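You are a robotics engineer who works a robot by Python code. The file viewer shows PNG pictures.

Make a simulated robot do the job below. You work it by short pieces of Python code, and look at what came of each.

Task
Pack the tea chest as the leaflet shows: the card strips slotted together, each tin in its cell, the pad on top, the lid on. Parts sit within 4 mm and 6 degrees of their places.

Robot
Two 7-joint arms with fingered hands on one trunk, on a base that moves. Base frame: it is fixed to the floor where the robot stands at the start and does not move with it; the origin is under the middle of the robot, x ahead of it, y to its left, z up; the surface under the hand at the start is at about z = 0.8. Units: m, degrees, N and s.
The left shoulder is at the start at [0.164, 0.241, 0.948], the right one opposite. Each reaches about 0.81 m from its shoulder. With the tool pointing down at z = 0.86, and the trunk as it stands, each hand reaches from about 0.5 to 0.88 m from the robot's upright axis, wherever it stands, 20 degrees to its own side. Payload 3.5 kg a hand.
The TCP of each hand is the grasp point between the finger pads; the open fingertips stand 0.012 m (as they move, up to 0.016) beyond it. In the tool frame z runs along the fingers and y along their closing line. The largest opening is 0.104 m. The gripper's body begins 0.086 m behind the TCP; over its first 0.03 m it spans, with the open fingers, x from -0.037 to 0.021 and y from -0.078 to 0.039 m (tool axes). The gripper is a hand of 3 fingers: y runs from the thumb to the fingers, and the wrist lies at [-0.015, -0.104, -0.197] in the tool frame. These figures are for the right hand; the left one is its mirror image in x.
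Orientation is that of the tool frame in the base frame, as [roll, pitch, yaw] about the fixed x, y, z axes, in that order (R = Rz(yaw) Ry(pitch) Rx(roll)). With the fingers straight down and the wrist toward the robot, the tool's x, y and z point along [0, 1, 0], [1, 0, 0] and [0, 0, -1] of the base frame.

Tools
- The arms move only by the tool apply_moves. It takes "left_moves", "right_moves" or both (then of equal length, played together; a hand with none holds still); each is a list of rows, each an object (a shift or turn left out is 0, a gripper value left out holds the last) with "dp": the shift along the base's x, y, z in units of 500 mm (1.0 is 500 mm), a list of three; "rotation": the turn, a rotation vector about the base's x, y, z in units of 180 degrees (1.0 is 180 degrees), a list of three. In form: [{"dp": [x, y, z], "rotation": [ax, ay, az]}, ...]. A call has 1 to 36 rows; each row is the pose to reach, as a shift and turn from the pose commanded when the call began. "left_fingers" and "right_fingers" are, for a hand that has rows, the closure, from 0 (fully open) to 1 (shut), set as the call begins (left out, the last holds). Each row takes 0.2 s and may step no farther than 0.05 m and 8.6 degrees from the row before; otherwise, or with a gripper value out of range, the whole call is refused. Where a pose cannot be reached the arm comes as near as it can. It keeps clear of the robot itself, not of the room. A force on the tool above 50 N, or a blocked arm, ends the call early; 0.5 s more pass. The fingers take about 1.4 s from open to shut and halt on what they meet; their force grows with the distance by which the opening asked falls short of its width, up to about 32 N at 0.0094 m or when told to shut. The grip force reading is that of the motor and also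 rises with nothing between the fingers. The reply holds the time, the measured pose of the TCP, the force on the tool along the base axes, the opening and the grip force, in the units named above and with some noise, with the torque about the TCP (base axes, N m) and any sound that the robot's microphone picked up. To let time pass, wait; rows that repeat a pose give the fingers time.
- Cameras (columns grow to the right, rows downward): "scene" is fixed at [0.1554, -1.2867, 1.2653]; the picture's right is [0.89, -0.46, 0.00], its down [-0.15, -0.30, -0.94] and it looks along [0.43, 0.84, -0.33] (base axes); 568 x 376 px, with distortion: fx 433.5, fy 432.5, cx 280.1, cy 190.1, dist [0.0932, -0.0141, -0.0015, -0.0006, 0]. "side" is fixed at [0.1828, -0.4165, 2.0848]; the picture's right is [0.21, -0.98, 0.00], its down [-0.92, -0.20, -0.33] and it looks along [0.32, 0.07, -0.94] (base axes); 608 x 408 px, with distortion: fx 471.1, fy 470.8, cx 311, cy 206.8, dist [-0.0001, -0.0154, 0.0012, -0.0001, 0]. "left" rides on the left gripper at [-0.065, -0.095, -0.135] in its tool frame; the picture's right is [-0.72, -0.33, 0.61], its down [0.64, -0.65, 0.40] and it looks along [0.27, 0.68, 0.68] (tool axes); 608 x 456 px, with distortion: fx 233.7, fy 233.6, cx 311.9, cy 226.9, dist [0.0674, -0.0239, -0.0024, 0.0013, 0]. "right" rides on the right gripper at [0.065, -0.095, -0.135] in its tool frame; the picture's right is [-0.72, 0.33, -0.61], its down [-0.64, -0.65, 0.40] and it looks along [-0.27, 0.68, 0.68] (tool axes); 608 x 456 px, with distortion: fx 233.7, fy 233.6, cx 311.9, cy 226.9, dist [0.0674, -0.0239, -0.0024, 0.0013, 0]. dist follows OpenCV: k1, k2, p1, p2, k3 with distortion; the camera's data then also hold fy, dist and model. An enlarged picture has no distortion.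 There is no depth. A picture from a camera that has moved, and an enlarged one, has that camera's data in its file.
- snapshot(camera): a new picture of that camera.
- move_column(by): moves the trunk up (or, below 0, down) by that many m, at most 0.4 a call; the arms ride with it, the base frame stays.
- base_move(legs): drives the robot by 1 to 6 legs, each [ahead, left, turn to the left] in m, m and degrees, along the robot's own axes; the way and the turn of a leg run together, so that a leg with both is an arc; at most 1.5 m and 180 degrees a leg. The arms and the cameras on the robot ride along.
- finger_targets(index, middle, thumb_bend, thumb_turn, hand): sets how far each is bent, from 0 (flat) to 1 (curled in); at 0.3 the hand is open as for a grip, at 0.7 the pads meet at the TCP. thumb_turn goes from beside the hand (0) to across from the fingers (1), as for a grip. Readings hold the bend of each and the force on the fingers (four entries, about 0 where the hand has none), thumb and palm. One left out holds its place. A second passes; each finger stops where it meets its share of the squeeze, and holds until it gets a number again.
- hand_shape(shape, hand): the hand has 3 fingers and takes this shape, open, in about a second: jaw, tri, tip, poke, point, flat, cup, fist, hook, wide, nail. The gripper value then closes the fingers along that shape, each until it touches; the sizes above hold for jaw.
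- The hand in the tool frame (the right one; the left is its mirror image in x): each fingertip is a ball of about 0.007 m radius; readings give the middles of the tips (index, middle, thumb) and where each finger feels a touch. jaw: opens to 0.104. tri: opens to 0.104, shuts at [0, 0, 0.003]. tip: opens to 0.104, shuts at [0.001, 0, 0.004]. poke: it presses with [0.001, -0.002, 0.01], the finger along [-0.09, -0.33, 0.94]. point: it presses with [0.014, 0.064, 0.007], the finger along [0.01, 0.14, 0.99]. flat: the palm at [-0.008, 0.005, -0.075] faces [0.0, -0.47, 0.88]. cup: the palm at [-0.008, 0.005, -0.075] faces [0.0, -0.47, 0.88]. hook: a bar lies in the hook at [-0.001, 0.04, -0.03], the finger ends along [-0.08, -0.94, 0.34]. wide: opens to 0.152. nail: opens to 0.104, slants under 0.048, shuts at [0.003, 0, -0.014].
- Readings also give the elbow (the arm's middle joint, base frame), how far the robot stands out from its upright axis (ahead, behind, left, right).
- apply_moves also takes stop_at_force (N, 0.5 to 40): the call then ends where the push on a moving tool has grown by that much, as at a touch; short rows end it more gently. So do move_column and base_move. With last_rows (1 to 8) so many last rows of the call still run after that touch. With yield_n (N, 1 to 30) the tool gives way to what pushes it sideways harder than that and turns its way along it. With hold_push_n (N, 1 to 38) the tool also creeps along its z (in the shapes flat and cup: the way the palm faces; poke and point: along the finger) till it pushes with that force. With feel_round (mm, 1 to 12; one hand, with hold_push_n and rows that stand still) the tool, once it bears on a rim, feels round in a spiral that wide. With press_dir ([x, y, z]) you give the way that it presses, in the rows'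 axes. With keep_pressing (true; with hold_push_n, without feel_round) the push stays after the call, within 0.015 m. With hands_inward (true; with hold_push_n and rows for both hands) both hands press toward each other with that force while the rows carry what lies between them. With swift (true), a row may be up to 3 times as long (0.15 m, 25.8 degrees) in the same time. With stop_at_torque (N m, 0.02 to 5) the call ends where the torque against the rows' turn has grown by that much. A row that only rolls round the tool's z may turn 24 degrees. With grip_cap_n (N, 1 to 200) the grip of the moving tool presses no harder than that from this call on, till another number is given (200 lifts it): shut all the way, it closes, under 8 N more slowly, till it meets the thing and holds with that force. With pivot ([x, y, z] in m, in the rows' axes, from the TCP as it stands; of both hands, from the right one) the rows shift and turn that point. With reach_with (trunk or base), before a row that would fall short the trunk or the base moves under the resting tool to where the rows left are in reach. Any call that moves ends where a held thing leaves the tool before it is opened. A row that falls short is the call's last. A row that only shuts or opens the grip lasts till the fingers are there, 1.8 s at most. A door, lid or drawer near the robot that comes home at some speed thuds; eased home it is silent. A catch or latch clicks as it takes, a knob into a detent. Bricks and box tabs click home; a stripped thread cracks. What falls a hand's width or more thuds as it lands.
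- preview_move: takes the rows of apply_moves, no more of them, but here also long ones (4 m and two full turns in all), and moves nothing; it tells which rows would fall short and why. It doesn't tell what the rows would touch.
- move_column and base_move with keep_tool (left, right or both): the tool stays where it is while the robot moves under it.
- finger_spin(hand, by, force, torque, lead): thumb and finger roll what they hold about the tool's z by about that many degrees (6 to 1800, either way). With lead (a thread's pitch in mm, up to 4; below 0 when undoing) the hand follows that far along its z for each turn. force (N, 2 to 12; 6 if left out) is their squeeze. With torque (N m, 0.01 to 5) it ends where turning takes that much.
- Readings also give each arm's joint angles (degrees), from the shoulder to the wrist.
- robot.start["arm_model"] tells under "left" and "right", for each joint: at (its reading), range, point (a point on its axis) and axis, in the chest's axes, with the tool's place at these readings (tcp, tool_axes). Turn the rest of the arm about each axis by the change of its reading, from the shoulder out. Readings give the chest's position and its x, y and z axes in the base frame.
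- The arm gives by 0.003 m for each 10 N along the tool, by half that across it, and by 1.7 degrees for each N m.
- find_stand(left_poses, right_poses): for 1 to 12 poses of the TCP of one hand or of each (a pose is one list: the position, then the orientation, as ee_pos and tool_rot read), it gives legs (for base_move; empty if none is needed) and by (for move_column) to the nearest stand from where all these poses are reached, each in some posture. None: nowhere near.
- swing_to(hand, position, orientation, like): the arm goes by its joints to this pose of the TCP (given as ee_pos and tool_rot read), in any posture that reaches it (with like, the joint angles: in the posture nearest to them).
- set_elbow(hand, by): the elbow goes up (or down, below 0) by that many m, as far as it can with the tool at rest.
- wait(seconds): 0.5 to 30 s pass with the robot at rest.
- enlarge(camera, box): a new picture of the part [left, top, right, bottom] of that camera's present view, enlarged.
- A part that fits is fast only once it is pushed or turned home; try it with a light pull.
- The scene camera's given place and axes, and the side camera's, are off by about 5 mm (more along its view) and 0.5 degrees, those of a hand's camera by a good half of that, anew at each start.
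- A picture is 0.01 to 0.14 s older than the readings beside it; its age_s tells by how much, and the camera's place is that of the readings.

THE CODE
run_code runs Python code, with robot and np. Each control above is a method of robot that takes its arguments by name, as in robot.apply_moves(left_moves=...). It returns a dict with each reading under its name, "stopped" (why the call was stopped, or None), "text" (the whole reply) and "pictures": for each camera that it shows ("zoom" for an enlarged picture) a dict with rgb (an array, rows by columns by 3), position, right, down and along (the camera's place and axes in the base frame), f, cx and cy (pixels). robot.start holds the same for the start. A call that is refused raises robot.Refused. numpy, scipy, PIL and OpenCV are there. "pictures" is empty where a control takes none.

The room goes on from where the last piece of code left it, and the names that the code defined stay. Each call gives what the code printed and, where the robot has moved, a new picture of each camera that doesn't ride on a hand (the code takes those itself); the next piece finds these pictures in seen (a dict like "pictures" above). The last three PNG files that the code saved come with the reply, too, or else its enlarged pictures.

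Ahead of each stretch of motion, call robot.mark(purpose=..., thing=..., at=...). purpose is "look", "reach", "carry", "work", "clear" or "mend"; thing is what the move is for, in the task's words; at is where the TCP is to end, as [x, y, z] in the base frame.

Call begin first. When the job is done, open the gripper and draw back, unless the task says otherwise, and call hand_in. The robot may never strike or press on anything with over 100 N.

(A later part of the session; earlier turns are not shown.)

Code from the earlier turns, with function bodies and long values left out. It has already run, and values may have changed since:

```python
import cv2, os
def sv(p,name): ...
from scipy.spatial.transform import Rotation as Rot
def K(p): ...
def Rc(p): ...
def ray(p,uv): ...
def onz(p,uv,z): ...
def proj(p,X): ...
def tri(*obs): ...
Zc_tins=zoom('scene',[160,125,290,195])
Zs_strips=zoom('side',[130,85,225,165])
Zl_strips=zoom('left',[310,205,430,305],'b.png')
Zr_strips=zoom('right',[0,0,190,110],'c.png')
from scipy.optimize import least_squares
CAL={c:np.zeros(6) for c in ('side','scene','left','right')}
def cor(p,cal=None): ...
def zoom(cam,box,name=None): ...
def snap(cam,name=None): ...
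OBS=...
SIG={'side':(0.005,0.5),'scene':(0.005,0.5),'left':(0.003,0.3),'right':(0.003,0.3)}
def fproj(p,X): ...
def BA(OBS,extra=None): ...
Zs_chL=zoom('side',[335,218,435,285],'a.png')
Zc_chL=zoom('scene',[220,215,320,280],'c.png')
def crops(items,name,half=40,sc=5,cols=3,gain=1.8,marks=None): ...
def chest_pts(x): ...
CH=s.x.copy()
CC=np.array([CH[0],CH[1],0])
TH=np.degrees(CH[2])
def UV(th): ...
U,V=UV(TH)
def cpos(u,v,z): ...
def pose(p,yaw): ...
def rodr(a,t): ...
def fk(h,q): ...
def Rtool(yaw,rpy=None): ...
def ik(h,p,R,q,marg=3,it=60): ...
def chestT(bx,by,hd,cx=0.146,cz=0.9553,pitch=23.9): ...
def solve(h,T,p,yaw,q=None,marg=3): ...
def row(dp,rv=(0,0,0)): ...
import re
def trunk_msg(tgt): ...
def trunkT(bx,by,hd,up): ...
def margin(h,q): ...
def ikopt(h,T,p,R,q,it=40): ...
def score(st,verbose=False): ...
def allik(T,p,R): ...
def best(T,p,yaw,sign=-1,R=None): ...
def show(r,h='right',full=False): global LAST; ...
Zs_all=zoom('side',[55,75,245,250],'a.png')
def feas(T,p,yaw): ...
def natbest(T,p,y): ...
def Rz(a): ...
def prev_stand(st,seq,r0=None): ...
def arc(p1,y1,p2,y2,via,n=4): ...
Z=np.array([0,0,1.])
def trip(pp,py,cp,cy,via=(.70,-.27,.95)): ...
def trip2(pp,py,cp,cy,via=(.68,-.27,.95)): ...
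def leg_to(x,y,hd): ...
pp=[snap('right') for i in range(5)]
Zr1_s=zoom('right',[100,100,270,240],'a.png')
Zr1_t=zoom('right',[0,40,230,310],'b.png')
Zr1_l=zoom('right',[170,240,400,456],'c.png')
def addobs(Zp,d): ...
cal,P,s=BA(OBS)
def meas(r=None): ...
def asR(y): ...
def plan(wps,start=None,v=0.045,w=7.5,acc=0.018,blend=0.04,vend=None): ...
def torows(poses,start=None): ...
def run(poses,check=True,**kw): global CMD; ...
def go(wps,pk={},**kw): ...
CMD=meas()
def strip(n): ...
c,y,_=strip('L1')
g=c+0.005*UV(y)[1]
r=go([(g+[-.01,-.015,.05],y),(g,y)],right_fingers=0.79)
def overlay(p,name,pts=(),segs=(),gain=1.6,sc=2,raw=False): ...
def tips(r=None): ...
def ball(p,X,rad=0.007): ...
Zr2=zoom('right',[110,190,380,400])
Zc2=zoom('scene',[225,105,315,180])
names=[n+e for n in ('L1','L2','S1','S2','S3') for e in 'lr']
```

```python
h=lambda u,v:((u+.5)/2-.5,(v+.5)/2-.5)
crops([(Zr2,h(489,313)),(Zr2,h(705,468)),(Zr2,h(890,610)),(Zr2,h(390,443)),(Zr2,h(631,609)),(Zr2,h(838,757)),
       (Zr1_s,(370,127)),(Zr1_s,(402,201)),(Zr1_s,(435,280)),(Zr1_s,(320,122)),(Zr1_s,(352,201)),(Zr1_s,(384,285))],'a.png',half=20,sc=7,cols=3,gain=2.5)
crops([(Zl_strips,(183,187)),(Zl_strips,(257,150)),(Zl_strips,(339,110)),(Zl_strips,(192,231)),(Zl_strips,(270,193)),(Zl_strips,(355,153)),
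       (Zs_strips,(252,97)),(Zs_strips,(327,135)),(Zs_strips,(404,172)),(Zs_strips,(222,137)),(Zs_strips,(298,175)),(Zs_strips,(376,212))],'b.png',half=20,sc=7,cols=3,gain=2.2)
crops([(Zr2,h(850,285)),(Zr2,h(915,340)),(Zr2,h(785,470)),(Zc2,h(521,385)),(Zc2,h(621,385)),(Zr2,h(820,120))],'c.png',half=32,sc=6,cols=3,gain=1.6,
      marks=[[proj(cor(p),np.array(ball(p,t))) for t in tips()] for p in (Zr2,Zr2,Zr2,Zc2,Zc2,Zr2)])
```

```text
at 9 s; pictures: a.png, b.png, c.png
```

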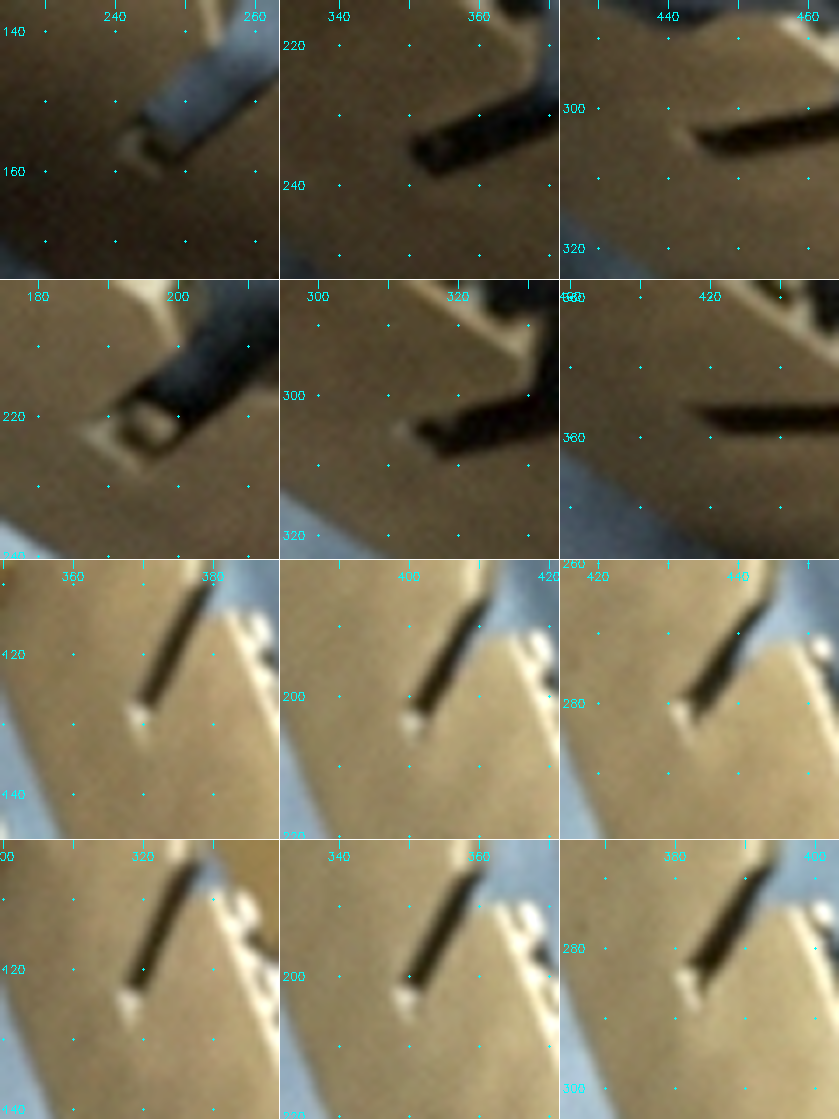

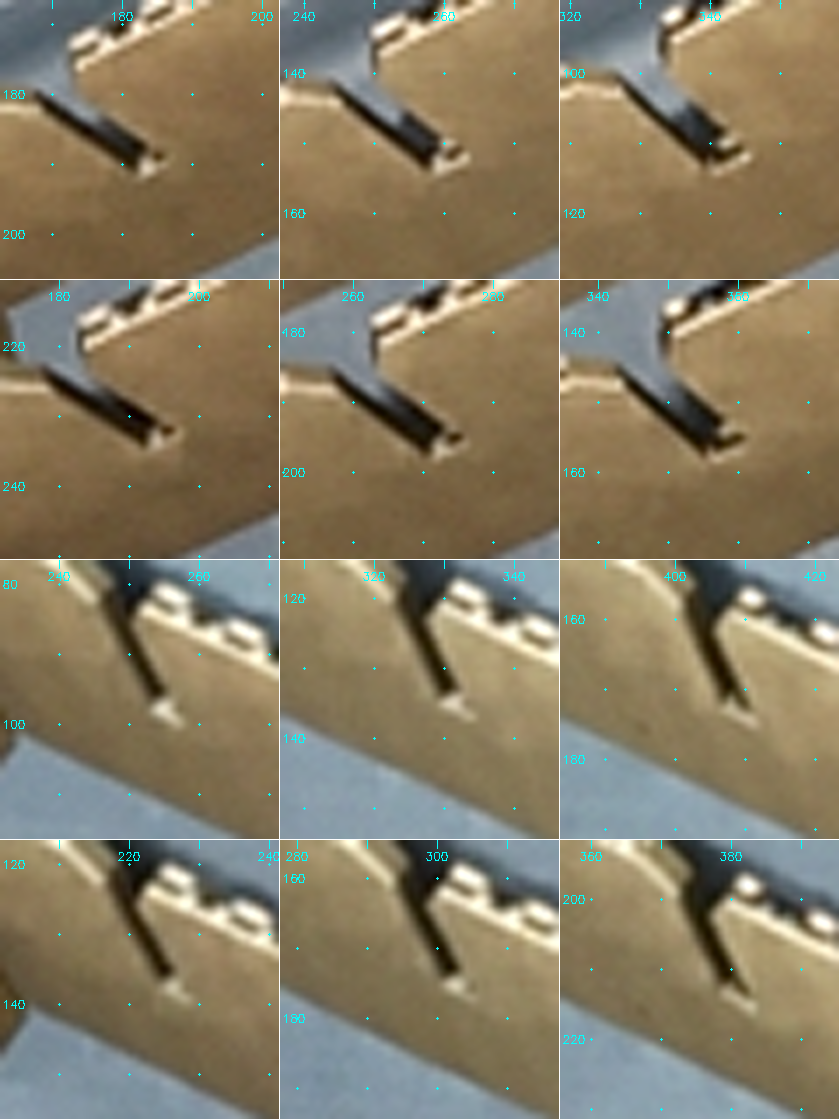

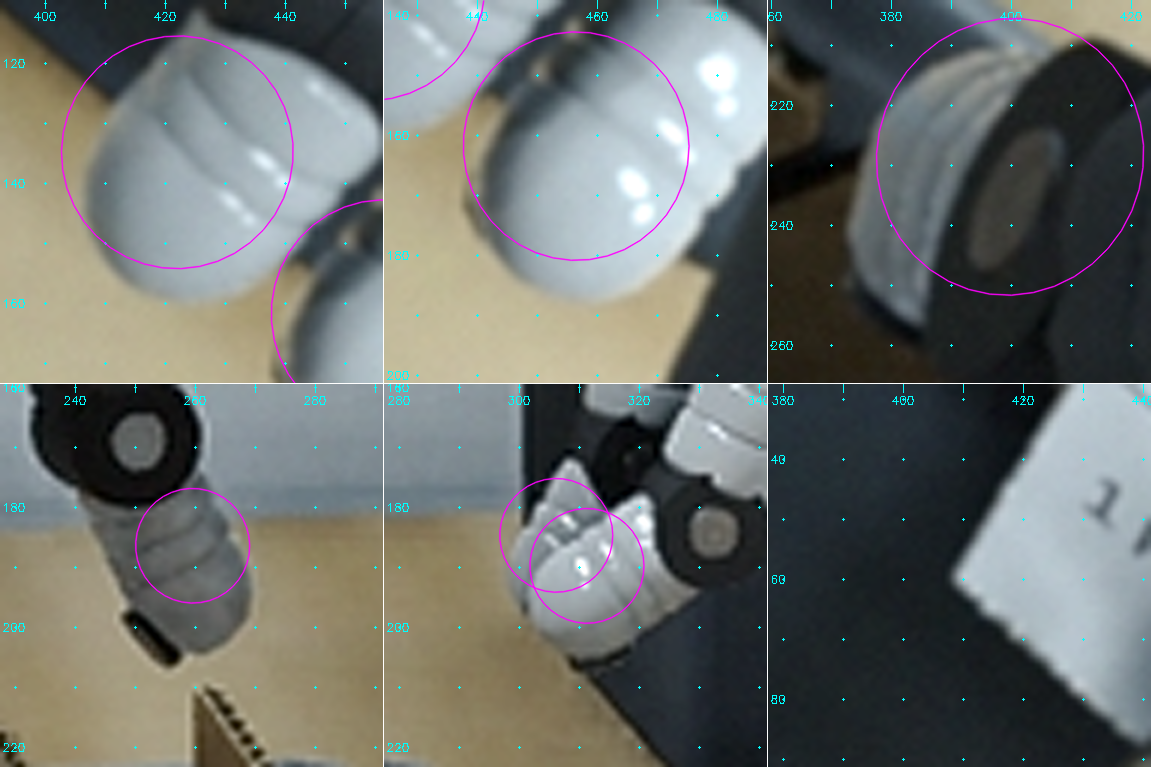

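```python
addobs(Zr2,dict(L1a=(243,158.3),L1b=(351,237),L1c=(444.5,305.5),L2a=(190.5,225),L2b=(314,307),L2c=(419,377.5),lbl=(408,59.5)))
addobs(Zr1_s,dict(L1a=(369,130),L1b=(400,204.5),L1c=(432,283),L2a=(317.3,125.3),L2b=(349,204),L2c=(381.7,286),lbl=(535,219)))
addobs(Zl_strips,dict(L1a=(184.5,190.7),L1b=(261,153),L1c=(343,112.5),L2a=(195,233.3),L2b=(273.7,196.7),L2c=(358.5,157),lbl=(156,74)))
addobs(Zs_strips,dict(L1a=(255.3,98.7),L1b=(331.7,135.5),L1c=(409.3,173.7),L2a=(226.3,138.3),L2b=(302.7,176),L2c=(381.3,214.5),lbl=(422,53)))
addobs(Zr_strips,dict(lbl=(529,82)))
addobs(Zs_chL,dict(cw_bl=(316,21.3),cw_fl=(95,340),cf_bl=(311,69))); addobs(Zc_chL,dict(cw_bl=(510.5,108.5),cw_fl=(46,121.5),cf_bl=(490,201)))
for n in ('ch_bl','ch_fl','ch_br'): OBS.pop(n,None)
tp=tips()
KN=[(Zr2,(425,141.5),tp[0],1.5),(Zr2,(459,169.5),tp[1],1.5),(Zc2,(259.8,195),tp[2],1.),(Zc2,(310.5,196),tp[1],1.)]
LOW={n+e for n in ('L1','L2','S1','S2','S3') for e in 'lr'}|{'green_far','red_mid','blue_mid','blue_far','green_near','black_r','black_l','white_far','white_near','yellow_near','yellow_far','red_far'}
NUI={}
def key(p): return (p['cam'],)+tuple(np.round(p['position'],4))
def cor(p,cal=None):
    c=(cal or CAL)[p['cam']]+NUI.get(key(p),0)
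    u,_,vt=np.linalg.svd(Rc(p)); R=u@vt; q=dict(p)
    q['position']=np.array(p['position'])+R.T@c[:3]
    q['right'],q['down'],q['along']=Rot.from_rotvec(c[3:]).as_matrix().T@R
    return q
def BA2(verbose=True):
    global P
    cams=list(CAL); names=[n for n in OBS if len(OBS[n])>1]
    ob=[(p,uv,i,None,2. if n in LOW else 1.) for i,n in enumerate(names) for p,uv in OBS[n]]+[(p,uv,-1,X,sg) for p,uv,X,sg in KN]
    keys=sorted({key(o[0]) for o in ob if o[0]['cam'] in('left','right')})
    ci=np.array([cams.index(o[0]['cam']) for o in ob]); ki=np.array([keys.index(key(o[0])) if key(o[0]) in keys else len(keys) for o in ob])
    def orth(R): u,_,vt=np.linalg.svd(R); return u@vt
    Rs=np.array([orth(Rc(o[0])) for o in ob]); Os=np.array([o[0]['position'] for o in ob]); F=np.array([o[0]['f'] for o in ob]); C=np.array([(o[0]['cx'],o[0]['cy']) for o in ob])
    UVo=np.array([o[1] for o in ob],float); pi=np.array([o[2] for o in ob]); XK=np.array([o[3] if o[3] is not None else np.zeros(3) for o in ob]); SG=np.array([o[4] for o in ob])
    nk=len(keys); pri=np.concatenate([np.r_[SIG[c][0]*np.array([.7,.7,1.2]),[np.radians(SIG[c][1]*.7)]*3] for c in cams]+[np.r_[[3e-4]*3,[np.radians(.08)]*3]]*nk)
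    n0=len(pri)
    def rp(x):
        c=x[:24].reshape(4,6)[ci]+np.vstack([x[24:n0].reshape(-1,6),np.zeros(6)])[ki]
        X=np.where(pi[:,None]>=0,x[n0:].reshape(-1,3)[pi],XK)
        v=np.einsum('nij,nj->ni',Rs,X-Os)-c[:,:3]; v=Rot.from_rotvec(c[:,3:]).inv().apply(v)
        return F[:,None]*v[:,:2]/v[:,2:]+C-UVo
    def res(x):
        r=rp(x)/SG[:,None]; m=np.linalg.norm(r,axis=1,keepdims=True); r=r/(1+(m/2)**2)**.25
        return np.r_[r.ravel(),x[:n0]/pri]
    X0=np.array([tri(*[(cor(p),uv) for p,uv in OBS[n]])[0] for n in names])
    x0=np.concatenate([CAL[c] for c in cams]+[NUI.get(k,np.zeros(6)) for k in keys]+[X0.ravel()])
    s=least_squares(res,x0,x_scale=0.003); x=s.x
    for i,c in enumerate(cams): CAL[c]=x[6*i:6*i+6]
    for i,k in enumerate(keys): NUI[k]=x[24+6*i:30+6*i]
    P=dict(zip(names,x[n0:].reshape(-1,3))); r=rp(x); sd=np.sqrt(np.diag(np.linalg.inv(s.jac.T@s.jac)))
    if verbose:
        for i,c in enumerate(cams): print(c,np.round(CAL[c][:3]*1000,1),np.round(np.degrees(CAL[c][3:]),2),'sd',np.round(sd[6*i:6*i+3]*1000,1),np.round(np.degrees(sd[6*i+3:6*i+6]),2))
        print('nui',[np.round(np.r_[NUI[k][:3]*1000,np.degrees(NUI[k][3:])],2).tolist() for k in keys])
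        print('rms',np.sqrt((r**2).mean()),'known',np.round(r[pi<0],1).tolist())
        print('big',[(names[pi[i]],ob[i][0]['cam'],np.round(r[i],1).tolist()) for i in range(len(ob)) if pi[i]>=0 and np.linalg.norm(r[i])>2.5])
BA2()
for n in P: print(n,P[n],end=' | ')
for n in ('L1','L2'):
    d=P[n+'a']-P[n+'c']; print('\n',n,P[n+'b'],np.linalg.norm(d)/2,np.degrees(np.arctan2(-d[0],d[1])),strip(n))
```

```text
side [-1.6 -2.  -3.8] [ 0.06 -0.2  -0.21] sd [2.8 2.9 2.8] [0.12 0.12 0.09]
scene [-0.1  2.9  6.7] [-0.18 -0.39 -0.09] sd [2.3 2.7 3. ] [0.1  0.09 0.21]
left [ 0.4  1.2 -1.9] [0.15 0.07 0.37] sd [1.3 1.4 1.2] [0.13 0.13 0.12]
right [-0.8 -2.5 -3.2] [ 0.36  0.26 -0.06] sd [0.7 0.7 1. ] [0.11 0.12 0.1 ]
nui [[0.01, 0.02, -0.01, 0.02, 0.01, 0.05], [-0.03, -0.06, -0.09, -0.0, -0.02, 0.01], [0.21, 0.06, 0.07, 0.05, 0.11, -0.03], [-0.2, -0.05, -0.01, 0.01, -0.05, 0.01]]
rms 4.89676827628185 known [[-0.9, 0.6], [-0.8, -0.9], [-0.1, -2.1], [1.1, 0.3]]
big [('blue_far', 'side', [-1.8, 3.2]), ('blue_far', 'left', [-1.8, -2.4]), ('green_near', 'side', [-0.4, -3.7]), ('black_l', 'side', [-2.3, -1.3]), ('L1r', 'right', [0.7, 4.0]), ('L2r', 'right', [0.5, -2.8]), ('L2r', 'right', [0.9, 2.8]), ('S1r', 'right', [0.0, 5.8]), ('S2r', 'left', [-1.4, -2.9]), ('S2r', 'side', [-6.3, -0.5]), ('S2r', 'right', [-1.4, 3.4]), ('S3r', 'left', [-2.7, -1.9]), ('S3r', 'right', [-0.2, 4.2]), ('S3r', 'side', [-4.3, 0.6]), ('red_far', 'right', [-2.6, 1.3]), ('red_far', 'scene', [3.1, -0.1]), ('lbl', 'right', [-9.5, -34.1]), ('lbl', 'left', [44.7, -33.5]), ('lbl', 'side', [-25.4, -54.3]), ('lbl', 'right', [-7.8, 11.5])]
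green_far [0.7096 0.0313 0.8653] | red_mid [0.652  0.1017 0.8661] | blue_mid [0.6727 0.1644 0.8669] | blue_far [0.7683 0.2794 0.8659] | green_near [0.4807 0.0879 0.8645] | black_r [0.5455 0.0647 0.8655] | black_l [0.5438 0.1427 0.865 ] | white_far [0.6131 0.199  0.8667] | white_near [0.5507 0.2208 0.865 ] | yellow_near [0.5588 0.3138 0.8662] | yellow_far [0.692  0.2858 0.8671] | L1r [0.8088 0.0282 0.8438] | L2r [0.7791 0.0365 0.8438] | S1r [0.7583 0.071  0.8388] | S2r [0.7237 0.0776 0.8491] | S3r [0.696  0.0863 0.8447] | L1l [0.867  0.2343 0.8427] | L2l [0.8361 0.2419 0.8444] | S1l [0.7996 0.2249 0.843 ] | S2l [0.7701 0.2335 0.8426] | S3l [0.7398 0.2417 0.8429] | lid_fl [ 0.6382 -0.1319  0.8501] | lid_bl [ 0.817  -0.1304  0.8516] | lid_br [ 0.8188 -0.3659  0.851 ] | lid_fr [ 0.6401 -0.3666  0.8505] | lab_fl [ 0.6559 -0.1945  0.852 ] | lab_bl [ 0.7001 -0.1934  0.8523] | lab_br [ 0.7014 -0.3039  0.8517] | lab_fr [ 0.6575 -0.3043  0.851 ] | knob [ 0.7283 -0.2478  0.873 ] | pad_bl [ 0.6062 -0.1381  0.817 ] | pad_fl [ 0.4495 -0.1399  0.8189] | pad_fr [ 0.4505 -0.3483  0.8186] | pad_br [ 0.606  -0.3477  0.818 ] | red_far [0.6362 0.3047 0.8659] | L1a [0.85   0.1847 0.8263] | L1b [0.8355 0.132  0.8262] | L1c [0.8211 0.0793 0.8255] | L2a [0.8203 0.1929 0.8266] | L2b [0.8058 0.1404 0.8262] | L2c [0.7915 0.0877 0.8253] | lbl [0.9365 0.1226 0.8255] | cw_bl [ 0.6131 -0.5335  0.8456] | cw_fl [ 0.4476 -0.4625  0.846 ] | cf_bl [ 0.6018 -0.5383  0.8103] | 
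 L1 [0.8355 0.132  0.8262] 0.05464997803032816 -15.32002822549482 (array([0.8379, 0.1312, 0.8433]), np.float64(-15.771030066936541), np.float64(0.2140745437666984))

 L2 [0.8058 0.1404 0.8262] 0.05452518670837995 -15.31427479758237 (array([0.8076, 0.1392, 0.8441]), np.float64(-15.524132526903001), np.float64(0.2132138050149353))
at 9 s; pictures: none, as the robot has not moved
```

```python
OBS['lbl']=[o for o in OBS['lbl'] if o[0]['cam']=='right']
OBS['lbl2']=[(Zl_strips,(156,74)),(Zs_strips,(422,53))]; OBS.pop('lbl2')
BA2()
for n in ('L1','L2'):
    d=P[n+'a']-P[n+'c']; print(n,P[n+'b'],np.linalg.norm(d)/2,np.degrees(np.arctan2(-d[0],d[1])),strip(n))
def fitchest():
    global CH,CC,TH,U,V
    s=least_squares(lambda x:np.concatenate([fproj(cor(p),X)-uv for p,uv,X in chest_pts(x)]),CH,x_scale=0.003)
    CH=s.x; CC=np.array([CH[0],CH[1],0]); TH=np.degrees(CH[2]); U,V=UV(TH)
    print('; '.join(f"{n} {np.degrees(v) if n=='th' else v:.4f}" for n,v in zip('cx,cy,th,A,B,a,b,zw,zl,zf,zt,lip,g,gs,gl,zg'.split(','),s.x)),'rms',np.sqrt((s.fun**2).mean()))
fitchest()
def strip_outline(c,yaw,ztop,L=0.215,H=0.036,t=0.003):
    u,v=UV(yaw); c=np.array([c[0],c[1],ztop]); f=lambda a,b,z:c+a*u+b*v+z*Z
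    return [[f(-t/2,L/2,0),f(-t/2,-L/2,0),f(-t/2,-L/2,-H),f(-t/2,L/2,-H),f(-t/2,L/2,0)],[f(t/2,L/2,0),f(t/2,-L/2,0)]]
u,v=UV(-15.3)
SC={'L1':P['L1b']+0.0015*u,'L2':P['L2b']+0.0015*u}
st=(SC['L1']-SC['L2'])@u; print('spacing',st)
for i,n in enumerate(('S1','S2','S3')): SC[n]=SC['L2']-(i+1)*st*u
segs=sum([strip_outline(SC[n],-15.3,0.844,L=.215 if n[0]=='L' else .16) for n in SC],[])
overlay(Zr2,'a.png',[],segs+[ball(Zr2,t) for t in tips()],gain=2.2)
overlay(Zc2,'b.png',[],segs+[ball(Zc2,t) for t in tips()])
```

```text
side [-1.5 -2.9 -4. ] [ 0.01 -0.2  -0.2 ] sd [2.8 2.8 2.8] [0.12 0.12 0.09]
scene [-0.3  2.7  6.3] [-0.18 -0.39 -0.1 ] sd [2.3 2.7 3. ] [0.1  0.09 0.21]
left [ 0.5  1.2 -2.2] [0.14 0.06 0.36] sd [1.3 1.4 1.2] [0.13 0.13 0.12]
right [-0.9 -2.5 -3.4] [ 0.34  0.28 -0.06] sd [0.7 0.7 1. ] [0.11 0.12 0.1 ]
nui [[0.01, 0.02, -0.02, 0.02, 0.01, 0.05], [-0.04, -0.05, -0.09, -0.01, -0.02, 0.01], [0.2, 0.07, 0.1, 0.04, 0.1, -0.04], [-0.19, -0.07, -0.03, 0.02, -0.04, 0.01]]
rms 2.2113431037135736 known [[-0.9, 0.6], [-0.9, -1.0], [0.0, -2.2], [1.2, 0.2]]
big [('blue_far', 'side', [-1.9, 3.2]), ('blue_far', 'left', [-1.7, -2.5]), ('green_near', 'side', [-0.3, -3.6]), ('black_l', 'side', [-2.3, -1.2]), ('L1r', 'right', [0.7, 4.1]), ('L2r', 'right', [0.4, -2.9]), ('L2r', 'right', [0.9, 2.8]), ('S1r', 'right', [0.0, 5.9]), ('S2r', 'left', [-1.4, -3.0]), ('S2r', 'side', [-6.3, -0.6]), ('S2r', 'right', [-1.3, 3.4]), ('S3r', 'left', [-2.7, -2.0]), ('S3r', 'right', [-0.4, 4.1]), ('S3r', 'side', [-4.3, 0.6]), ('red_far', 'right', [-2.5, 1.3]), ('red_far', 'scene', [3.1, -0.1]), ('lbl', 'right', [-7.8, -32.5]), ('lbl', 'right', [-5.5, 13.9])]
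L1 [0.8355 0.132  0.8261] 0.054719707540840226 -15.375978549857201 (array([0.8378, 0.1311, 0.8432]), np.float64(-15.771610407448234), np.float64(0.21412922832723524))
L2 [0.8058 0.1403 0.826 ] 0.05459894736818275 -15.359201842499978 (array([0.8075, 0.1391, 0.8441]), np.float64(-15.52392039351719), np.float64(0.21325616157251276))
cx 0.4838; cy -0.6057; th -23.3215; A 0.1174; B 0.0900; a 0.1087; b 0.0815; zw 0.8458; zl 0.8535; zf 0.8100; zt 0.8029; lip 0.0033; g 0.0277; gs 0.0040; gl 0.0048; zg 0.8465 rms 0.5589754747058772
spacing 0.030865656939247508
at 9 s; pictures: a.png, b.png
```

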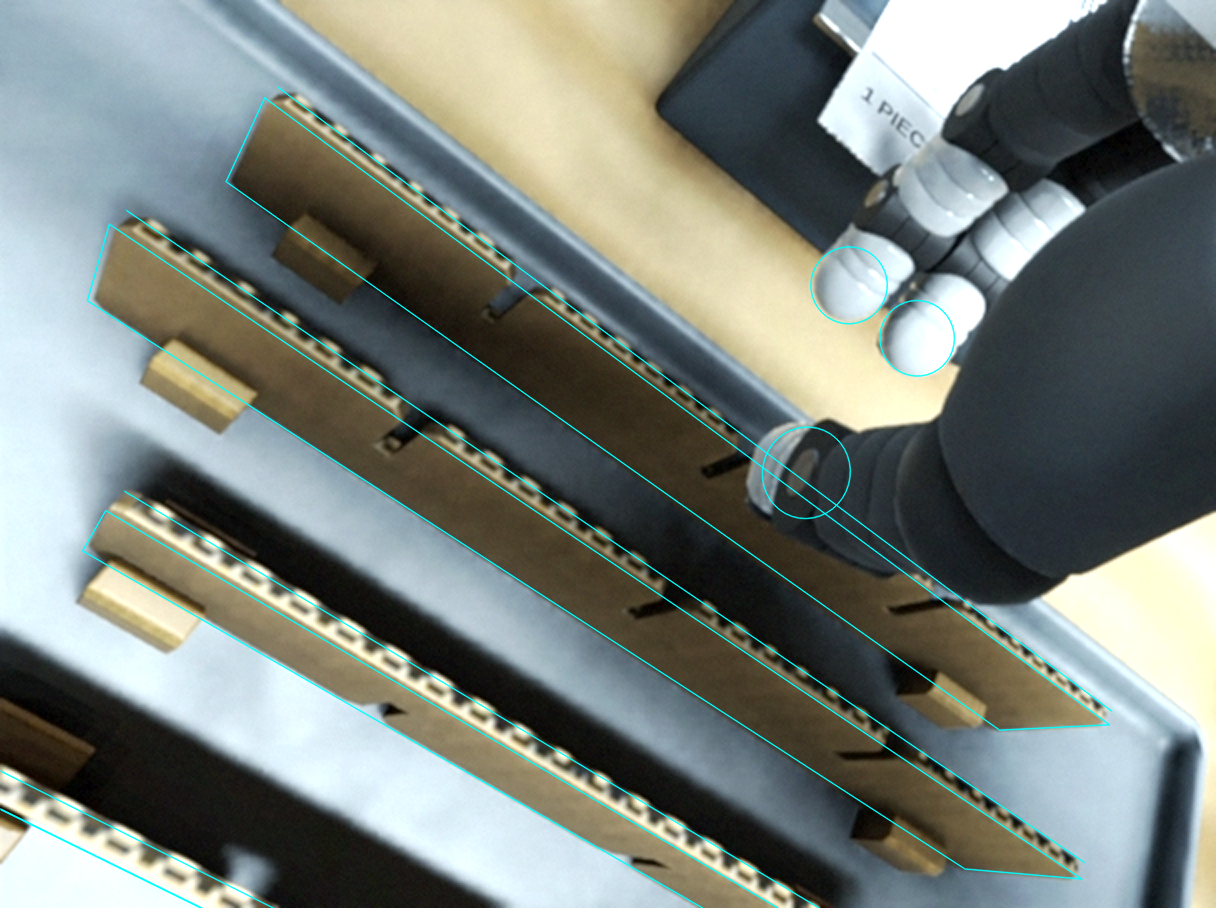

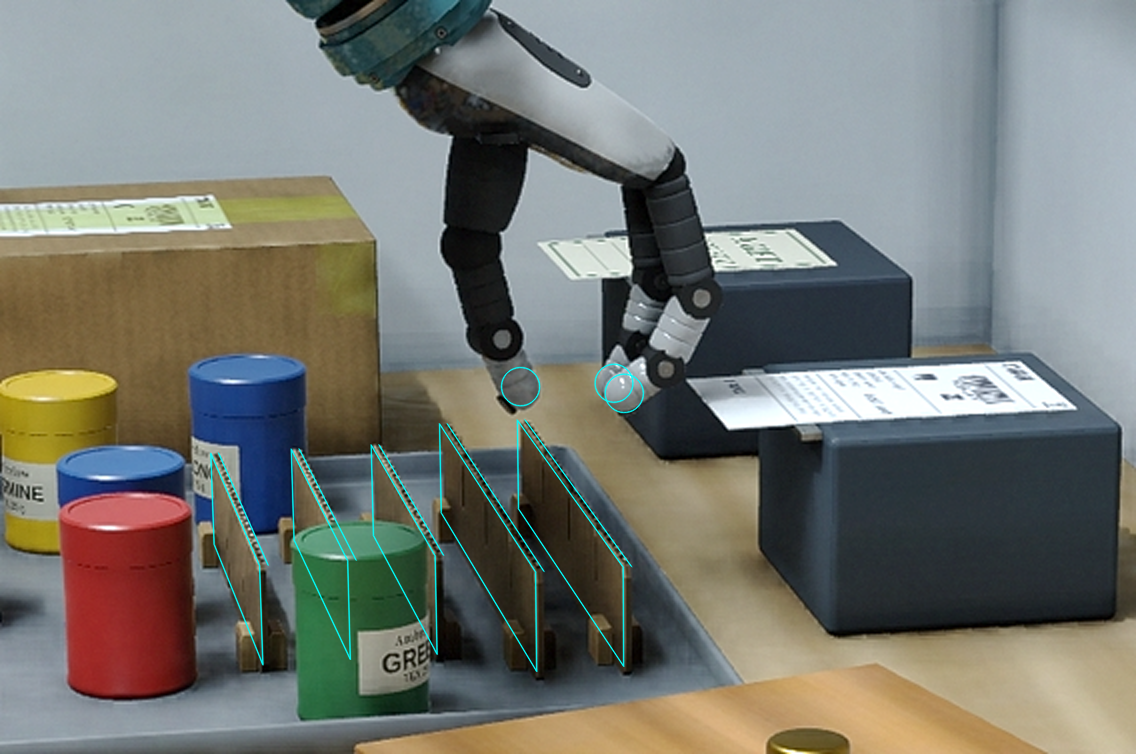

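```python
OBS.pop('lbl'); BA2(False); fitchest()
SY=-15.35; u,v=UV(SY)
CMD=meas()
g=SC['L1']+0.005*v+0.0008*u; g[2]=0.8395
r=go([(g+0.018*Z,SY,0.01),(g,SY)],pk=dict(v=0.02,acc=0.01),right_fingers=0.885)
print(r['right_fingertips'],r['right_finger forces'])
Zc3=zoom('scene',[235,115,305,178]); overlay(Zc3,'a.png',[],[ball(Zc3,t) for t in tips()])
```

```text
cx 0.4839; cy -0.6051; th -23.3364; A 0.1172; B 0.0899; a 0.1085; b 0.0814; zw 0.8462; zl 0.8538; zf 0.8104; zt 0.8033; lip 0.0032; g 0.0277; gs 0.0040; gl 0.0048; zg 0.8468 rms 0.5616828708291424
t 9.9 stop: None | pos [0.8392, 0.1377, 0.8388] rot [179.7, 0.2, 74.5] F [0.0, 0.3, 0.4] w 0.0105 gf 0.0 q [90, 13, -106, 49, 56, -63, 86]
   err mm [ 0.2  1.5 -0.7] deg [-0.27 -0.24 -0.15] rows 5 | ["right joints allow a turn about the tool's z of: [20.0, -50.0]"]
[[0.0058, 0.013, 0.004], [-0.0106, 0.0129, 0.0038], [0.0001, -0.0137, 0.0041]] [0.0, 0.4, 0.0, 0.0, 0.1, 0.0]
at 10 s; pictures: scene, side, a.png
```

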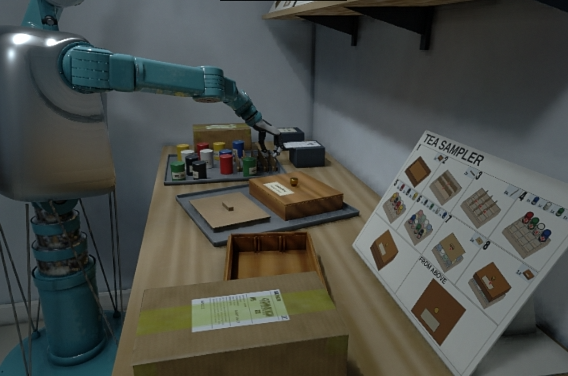

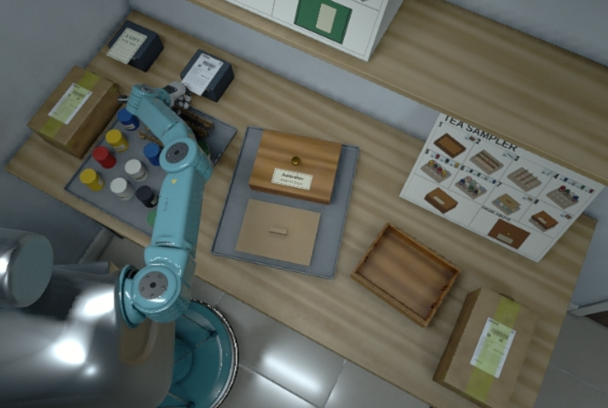

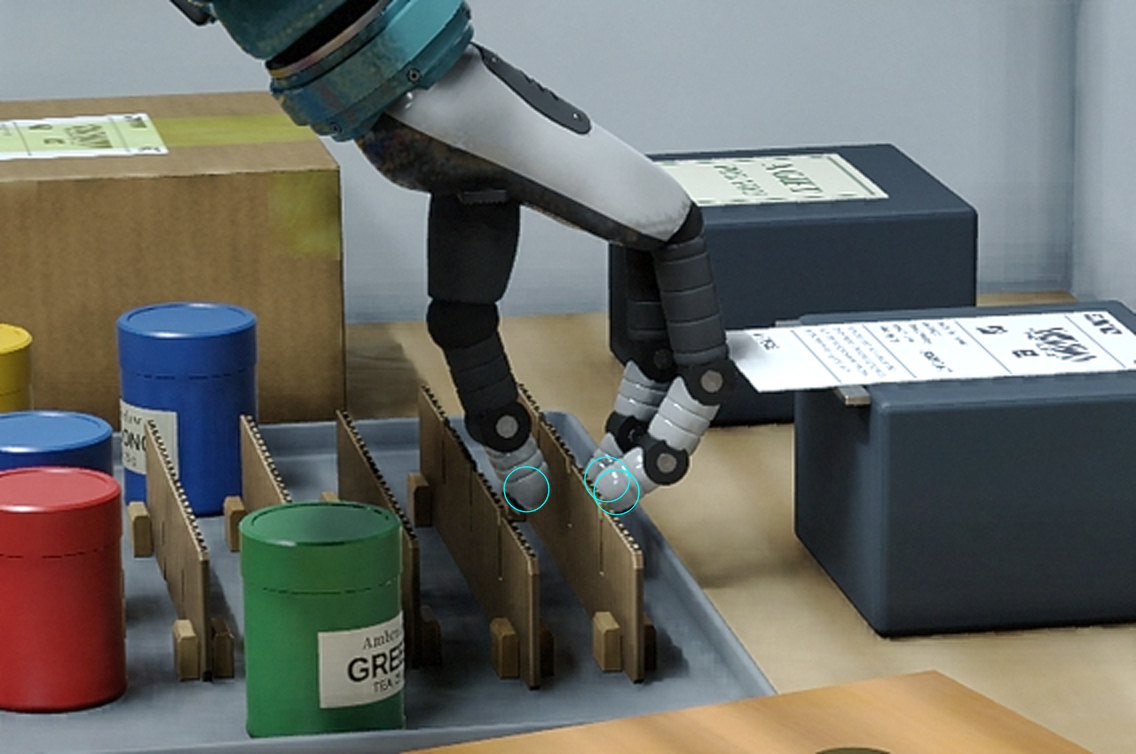

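```python
def grip(c,n=1,**kw):
    r=robot.apply_moves(right_moves=[row([0,0,0])]*n,right_fingers=c,**kw); show(r); print('   tips',r['right_fingertips'],'ff',r['right_finger forces']); return r
r=grip(1.0,grip_cap_n=15)
GP,GR=meas()
print(r['text'][-400:])
Zr3=zoom('right',[110,120,400,400]); overlay(Zr3,'a.png',[],strip_outline(SC['L1'],SY,0.844),gain=2.2)
```

```text
t 10.8 stop: None | pos [0.8392, 0.138, 0.839] rot [179.8, 0.1, 74.5] F [0.8, 0.1, -0.3] w 0.0001 gf 14.8 q [90, 13, -106, 49, 56, -63, 85]
   tips [[0.006, 0.0049, 0.0051], [-0.0107, 0.0065, 0.004], [0.0001, -0.0085, 0.0031]] ff [5.7, 2.3, 0.0, 0.1, 7.8, 0.0]
4, 13.0, -105.6, 48.7, 55.9, -63.2, 85.4]
right_elbow: [0.5548, -0.0489, 1.1212]
right joints allow a turn about the tool's z of: [20.0, -50.0]
trunk travel left (down, up): [-0.27, 0.484]
robot x, y, heading: [0.1171, 0.1029, 18.0]
stands out: [0.74, 0.24, 0.3, 0.355]
chest position: [0.1666, 0.1219, 1.1759]
chest axes: [[0.9392, 0.3076, -0.1524], [-0.3113, 0.9503, 0.0], [0.1449, 0.0474, 0.9883]]
at 11 s; pictures: scene, side, a.png
```

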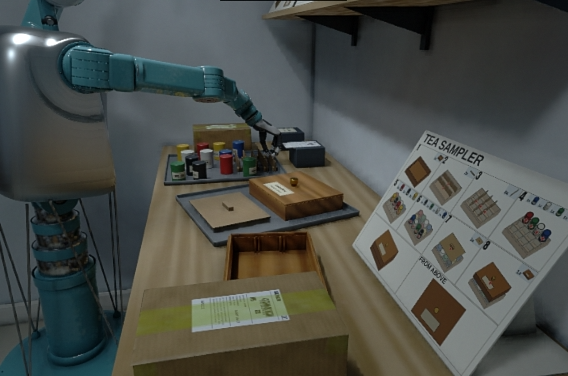

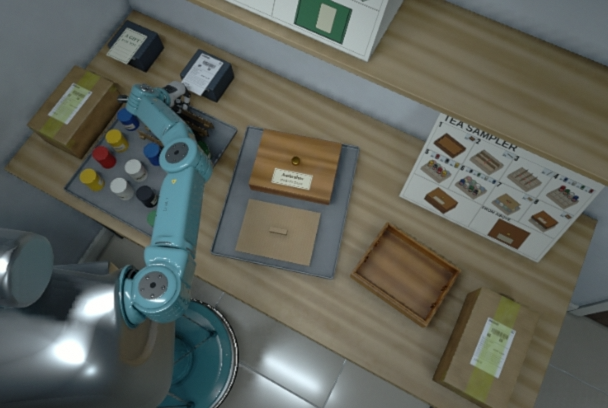

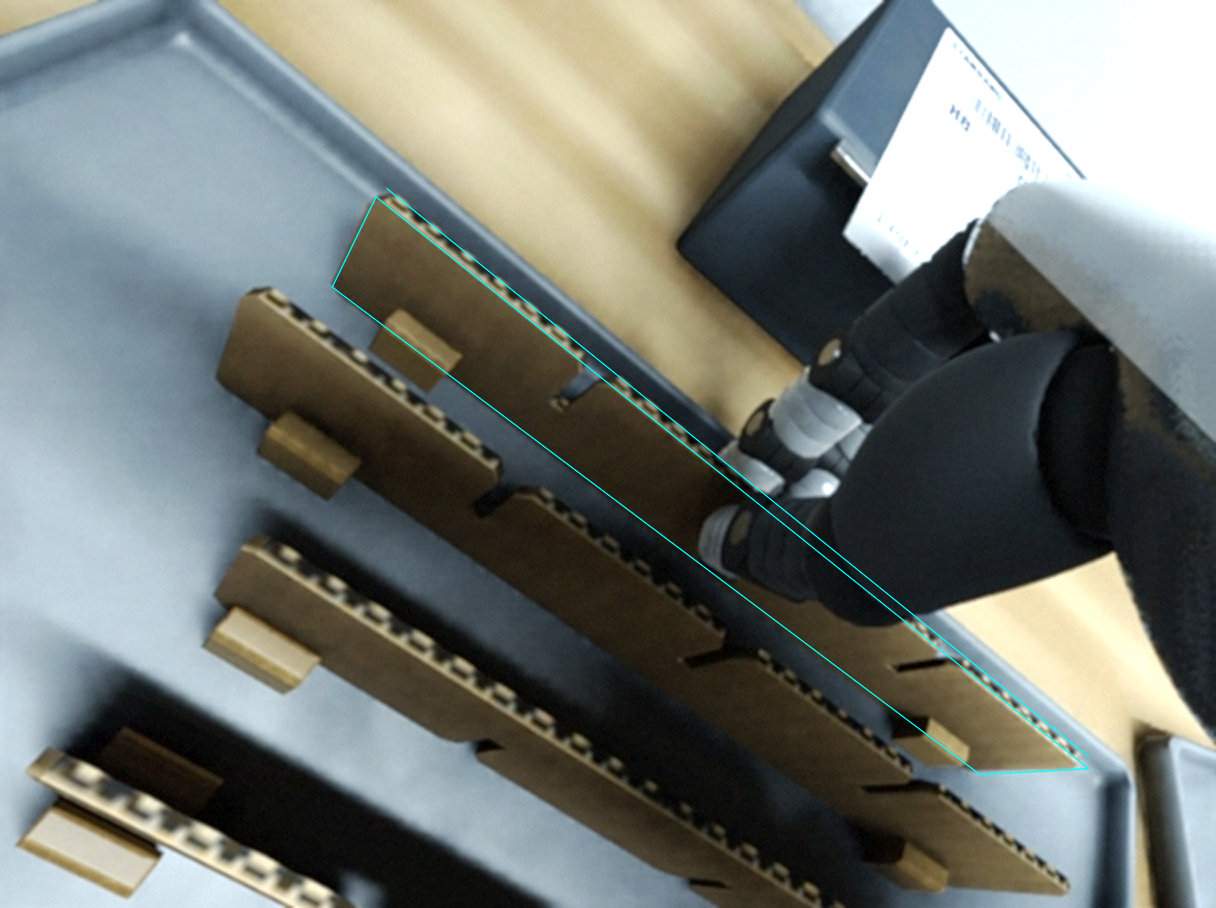

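```python
PIT=0.055
off=GR.T@(np.r_[SC['L1'][:2],0.844]-GP); print('strip top centre in tool',off)
tgt=cpos(PIT/2,0,0.846)-Rtool(TH)@off
hov=tgt+0.056*Z
robot.mark(purpose='carry',thing='long card strip',at=tgt.tolist())
p0=CMD[0]
r=go([(p0+0.03*Z,SY,0.005),(p0+0.095*Z,SY,0.04),([.73,-.27,.955],-20,0.25),(hov+0.04*Z,TH,0.04),(hov,TH)],pk=dict(acc=0.009))
print(r['right_fingertips'],r['right_finger forces'])
pr4=snap('right','a.png')
```

```text
strip top centre in tool [-0.0068 -0.0004 -0.005 ]
t 16.3 stop: None | pos [0.5119, -0.6089, 0.8966] rot [-179.9, 0.1, 66.3] F [0.2, -0.1, -0.8] w 0.0001 gf 14.8 q [118, 126, -105, 70, 89, -51, -17]
   err mm [-0.3  1.  -0.4] deg [-0.05  0.13 -0.36] rows 26 | ["right joints allow a turn about the tool's z of: [130.0, -40.0]"]
[[0.0048, 0.0047, 0.0039], [-0.0107, 0.0065, 0.004], [-0.0005, -0.0072, 0.0031]] [9.0, 4.4, 0.1, 0.0, 13.5, 0.0]
at 16 s; pictures: scene, side, a.png
```

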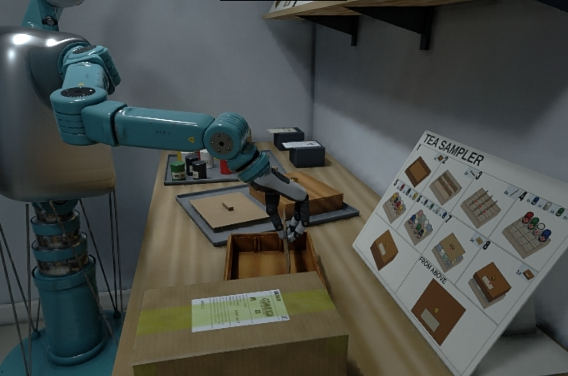

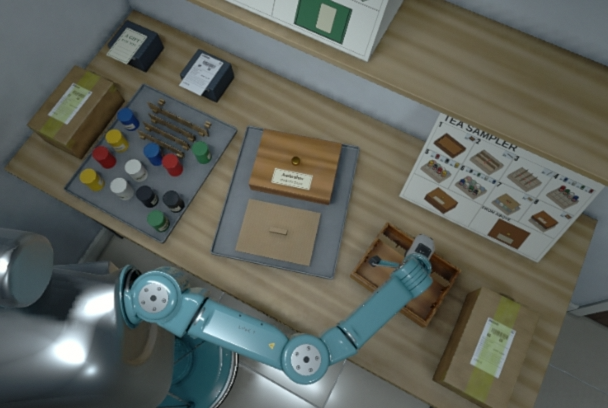

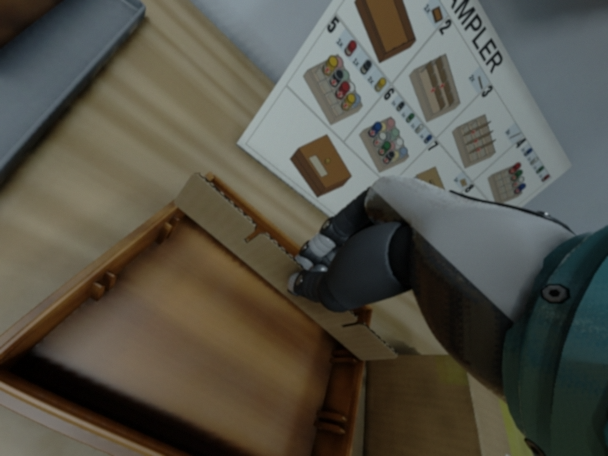

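```python
def chest_segs():
    cx,cy,th,A,B,a,b,zw,zl,zf,zt,lip,g,gs,gl,zg=CH
    S=[[cpos(B,A,zw),cpos(B,-A,zw),cpos(-B,-A,zw),cpos(-B,A,zw),cpos(B,A,zw)],[cpos(b,a,zf),cpos(b,-a,zf),cpos(-b,-a,zf),cpos(-b,a,zf),cpos(b,a,zf)]]
    for s1 in (1,-1):
        for uu in (g+gs,g-gs,-g+gs,-g-gs): S.append([cpos(uu,s1*a,zg),cpos(uu,s1*(a-gl),zg),cpos(uu,s1*(a-gl),zf)])
    return S
def held_outline(T,L=0.215,H=0.036,t=0.003):
    """T=(origin at top centre, R with x along the strip, y normal, z down) in base frame"""
    o,R=T; f=lambda x,y,z:o+R@np.array([x,y,z])
    return [[f(L/2,-t/2,0),f(-L/2,-t/2,0),f(-L/2,-t/2,H),f(L/2,-t/2,H),f(L/2,-t/2,0)],[f(L/2,t/2,0),f(-L/2,t/2,0),f(-L/2,t/2,H)]]
mp,mR=meas(); Tn=(mp+mR@off,mR@GR.T@Rtool(SY))
Zr4a=zoom('right',[70,160,280,320]); Zr4b=zoom('right',[270,290,430,450]); Zc4=zoom('scene',[245,210,335,290]); Zs4=zoom('side',[365,215,475,300])
for Zz,n in ((Zr4a,'a.png'),(Zr4b,'b.png'),(Zc4,'c.png')): overlay(Zz,n,[],chest_segs()+held_outline(Tn),gain=2)
```

```text
at 16 s; pictures: a.png, b.png, c.png
```

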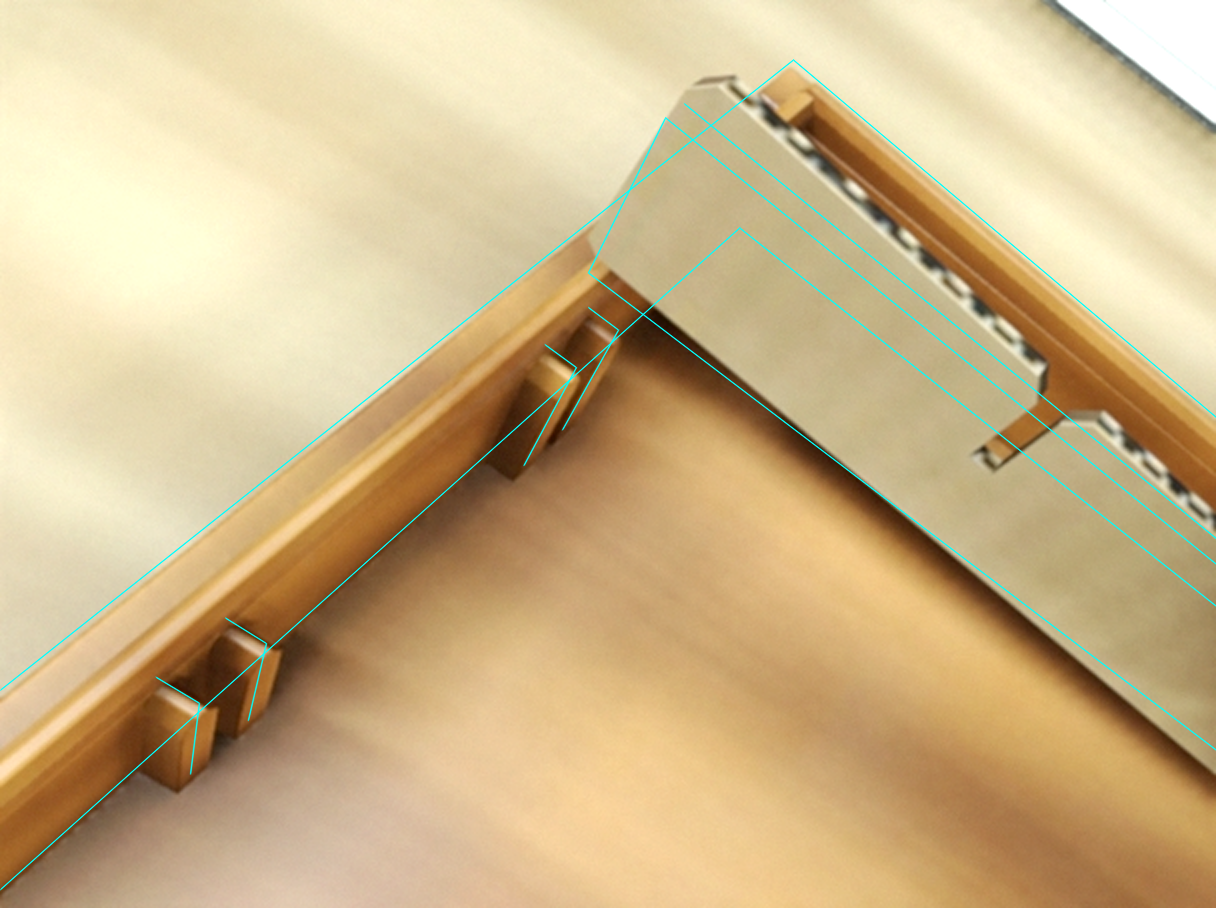

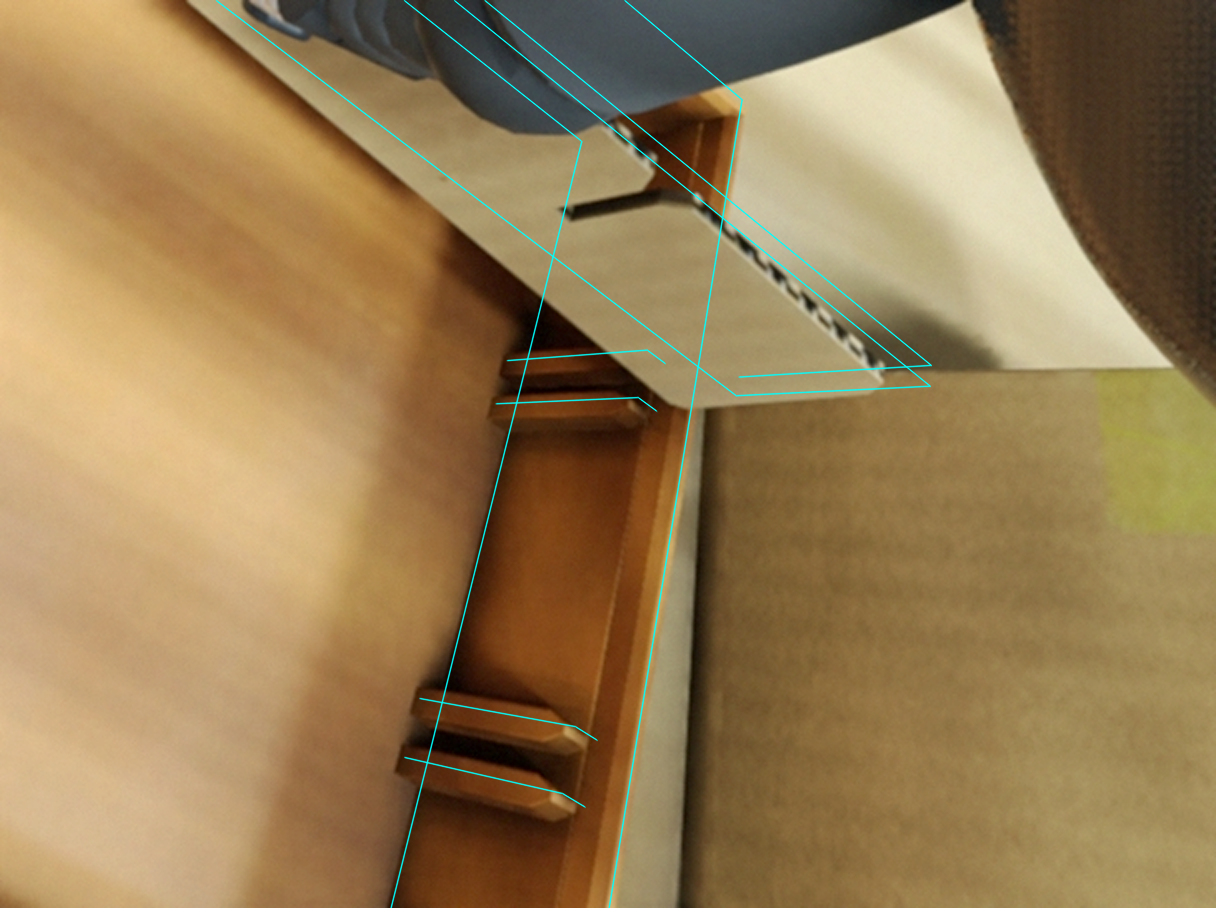

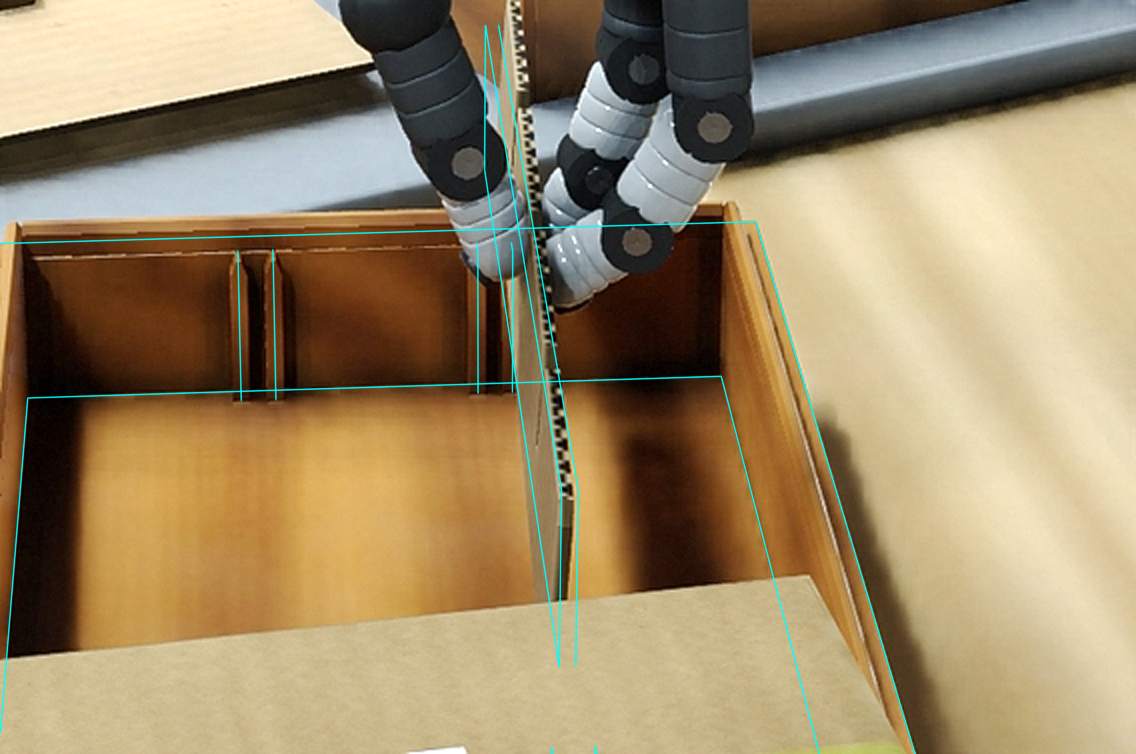

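```python
crops([(Zr4a,h(795,85)),(Zr4a,h(590,350)),(Zr4a,h(225,670)),(Zr4a,h(700,100)),(Zr4a,h(600,250)),(Zr4a,h(1010,440))],'a.png',half=33,sc=6,gain=2)
crops([(Zr4b,h(570,765)),(Zr4b,h(425,735)),(Zr4b,h(660,395)),(Zr4b,h(865,370)),(Zr4b,h(600,200)),(Zr4b,h(720,110))],'b.png',half=33,sc=6,gain=2.4)
overlay(Zs4,'c.png',[],chest_segs(),gain=2)
```

```text
at 16 s; pictures: a.png, b.png, c.png
```

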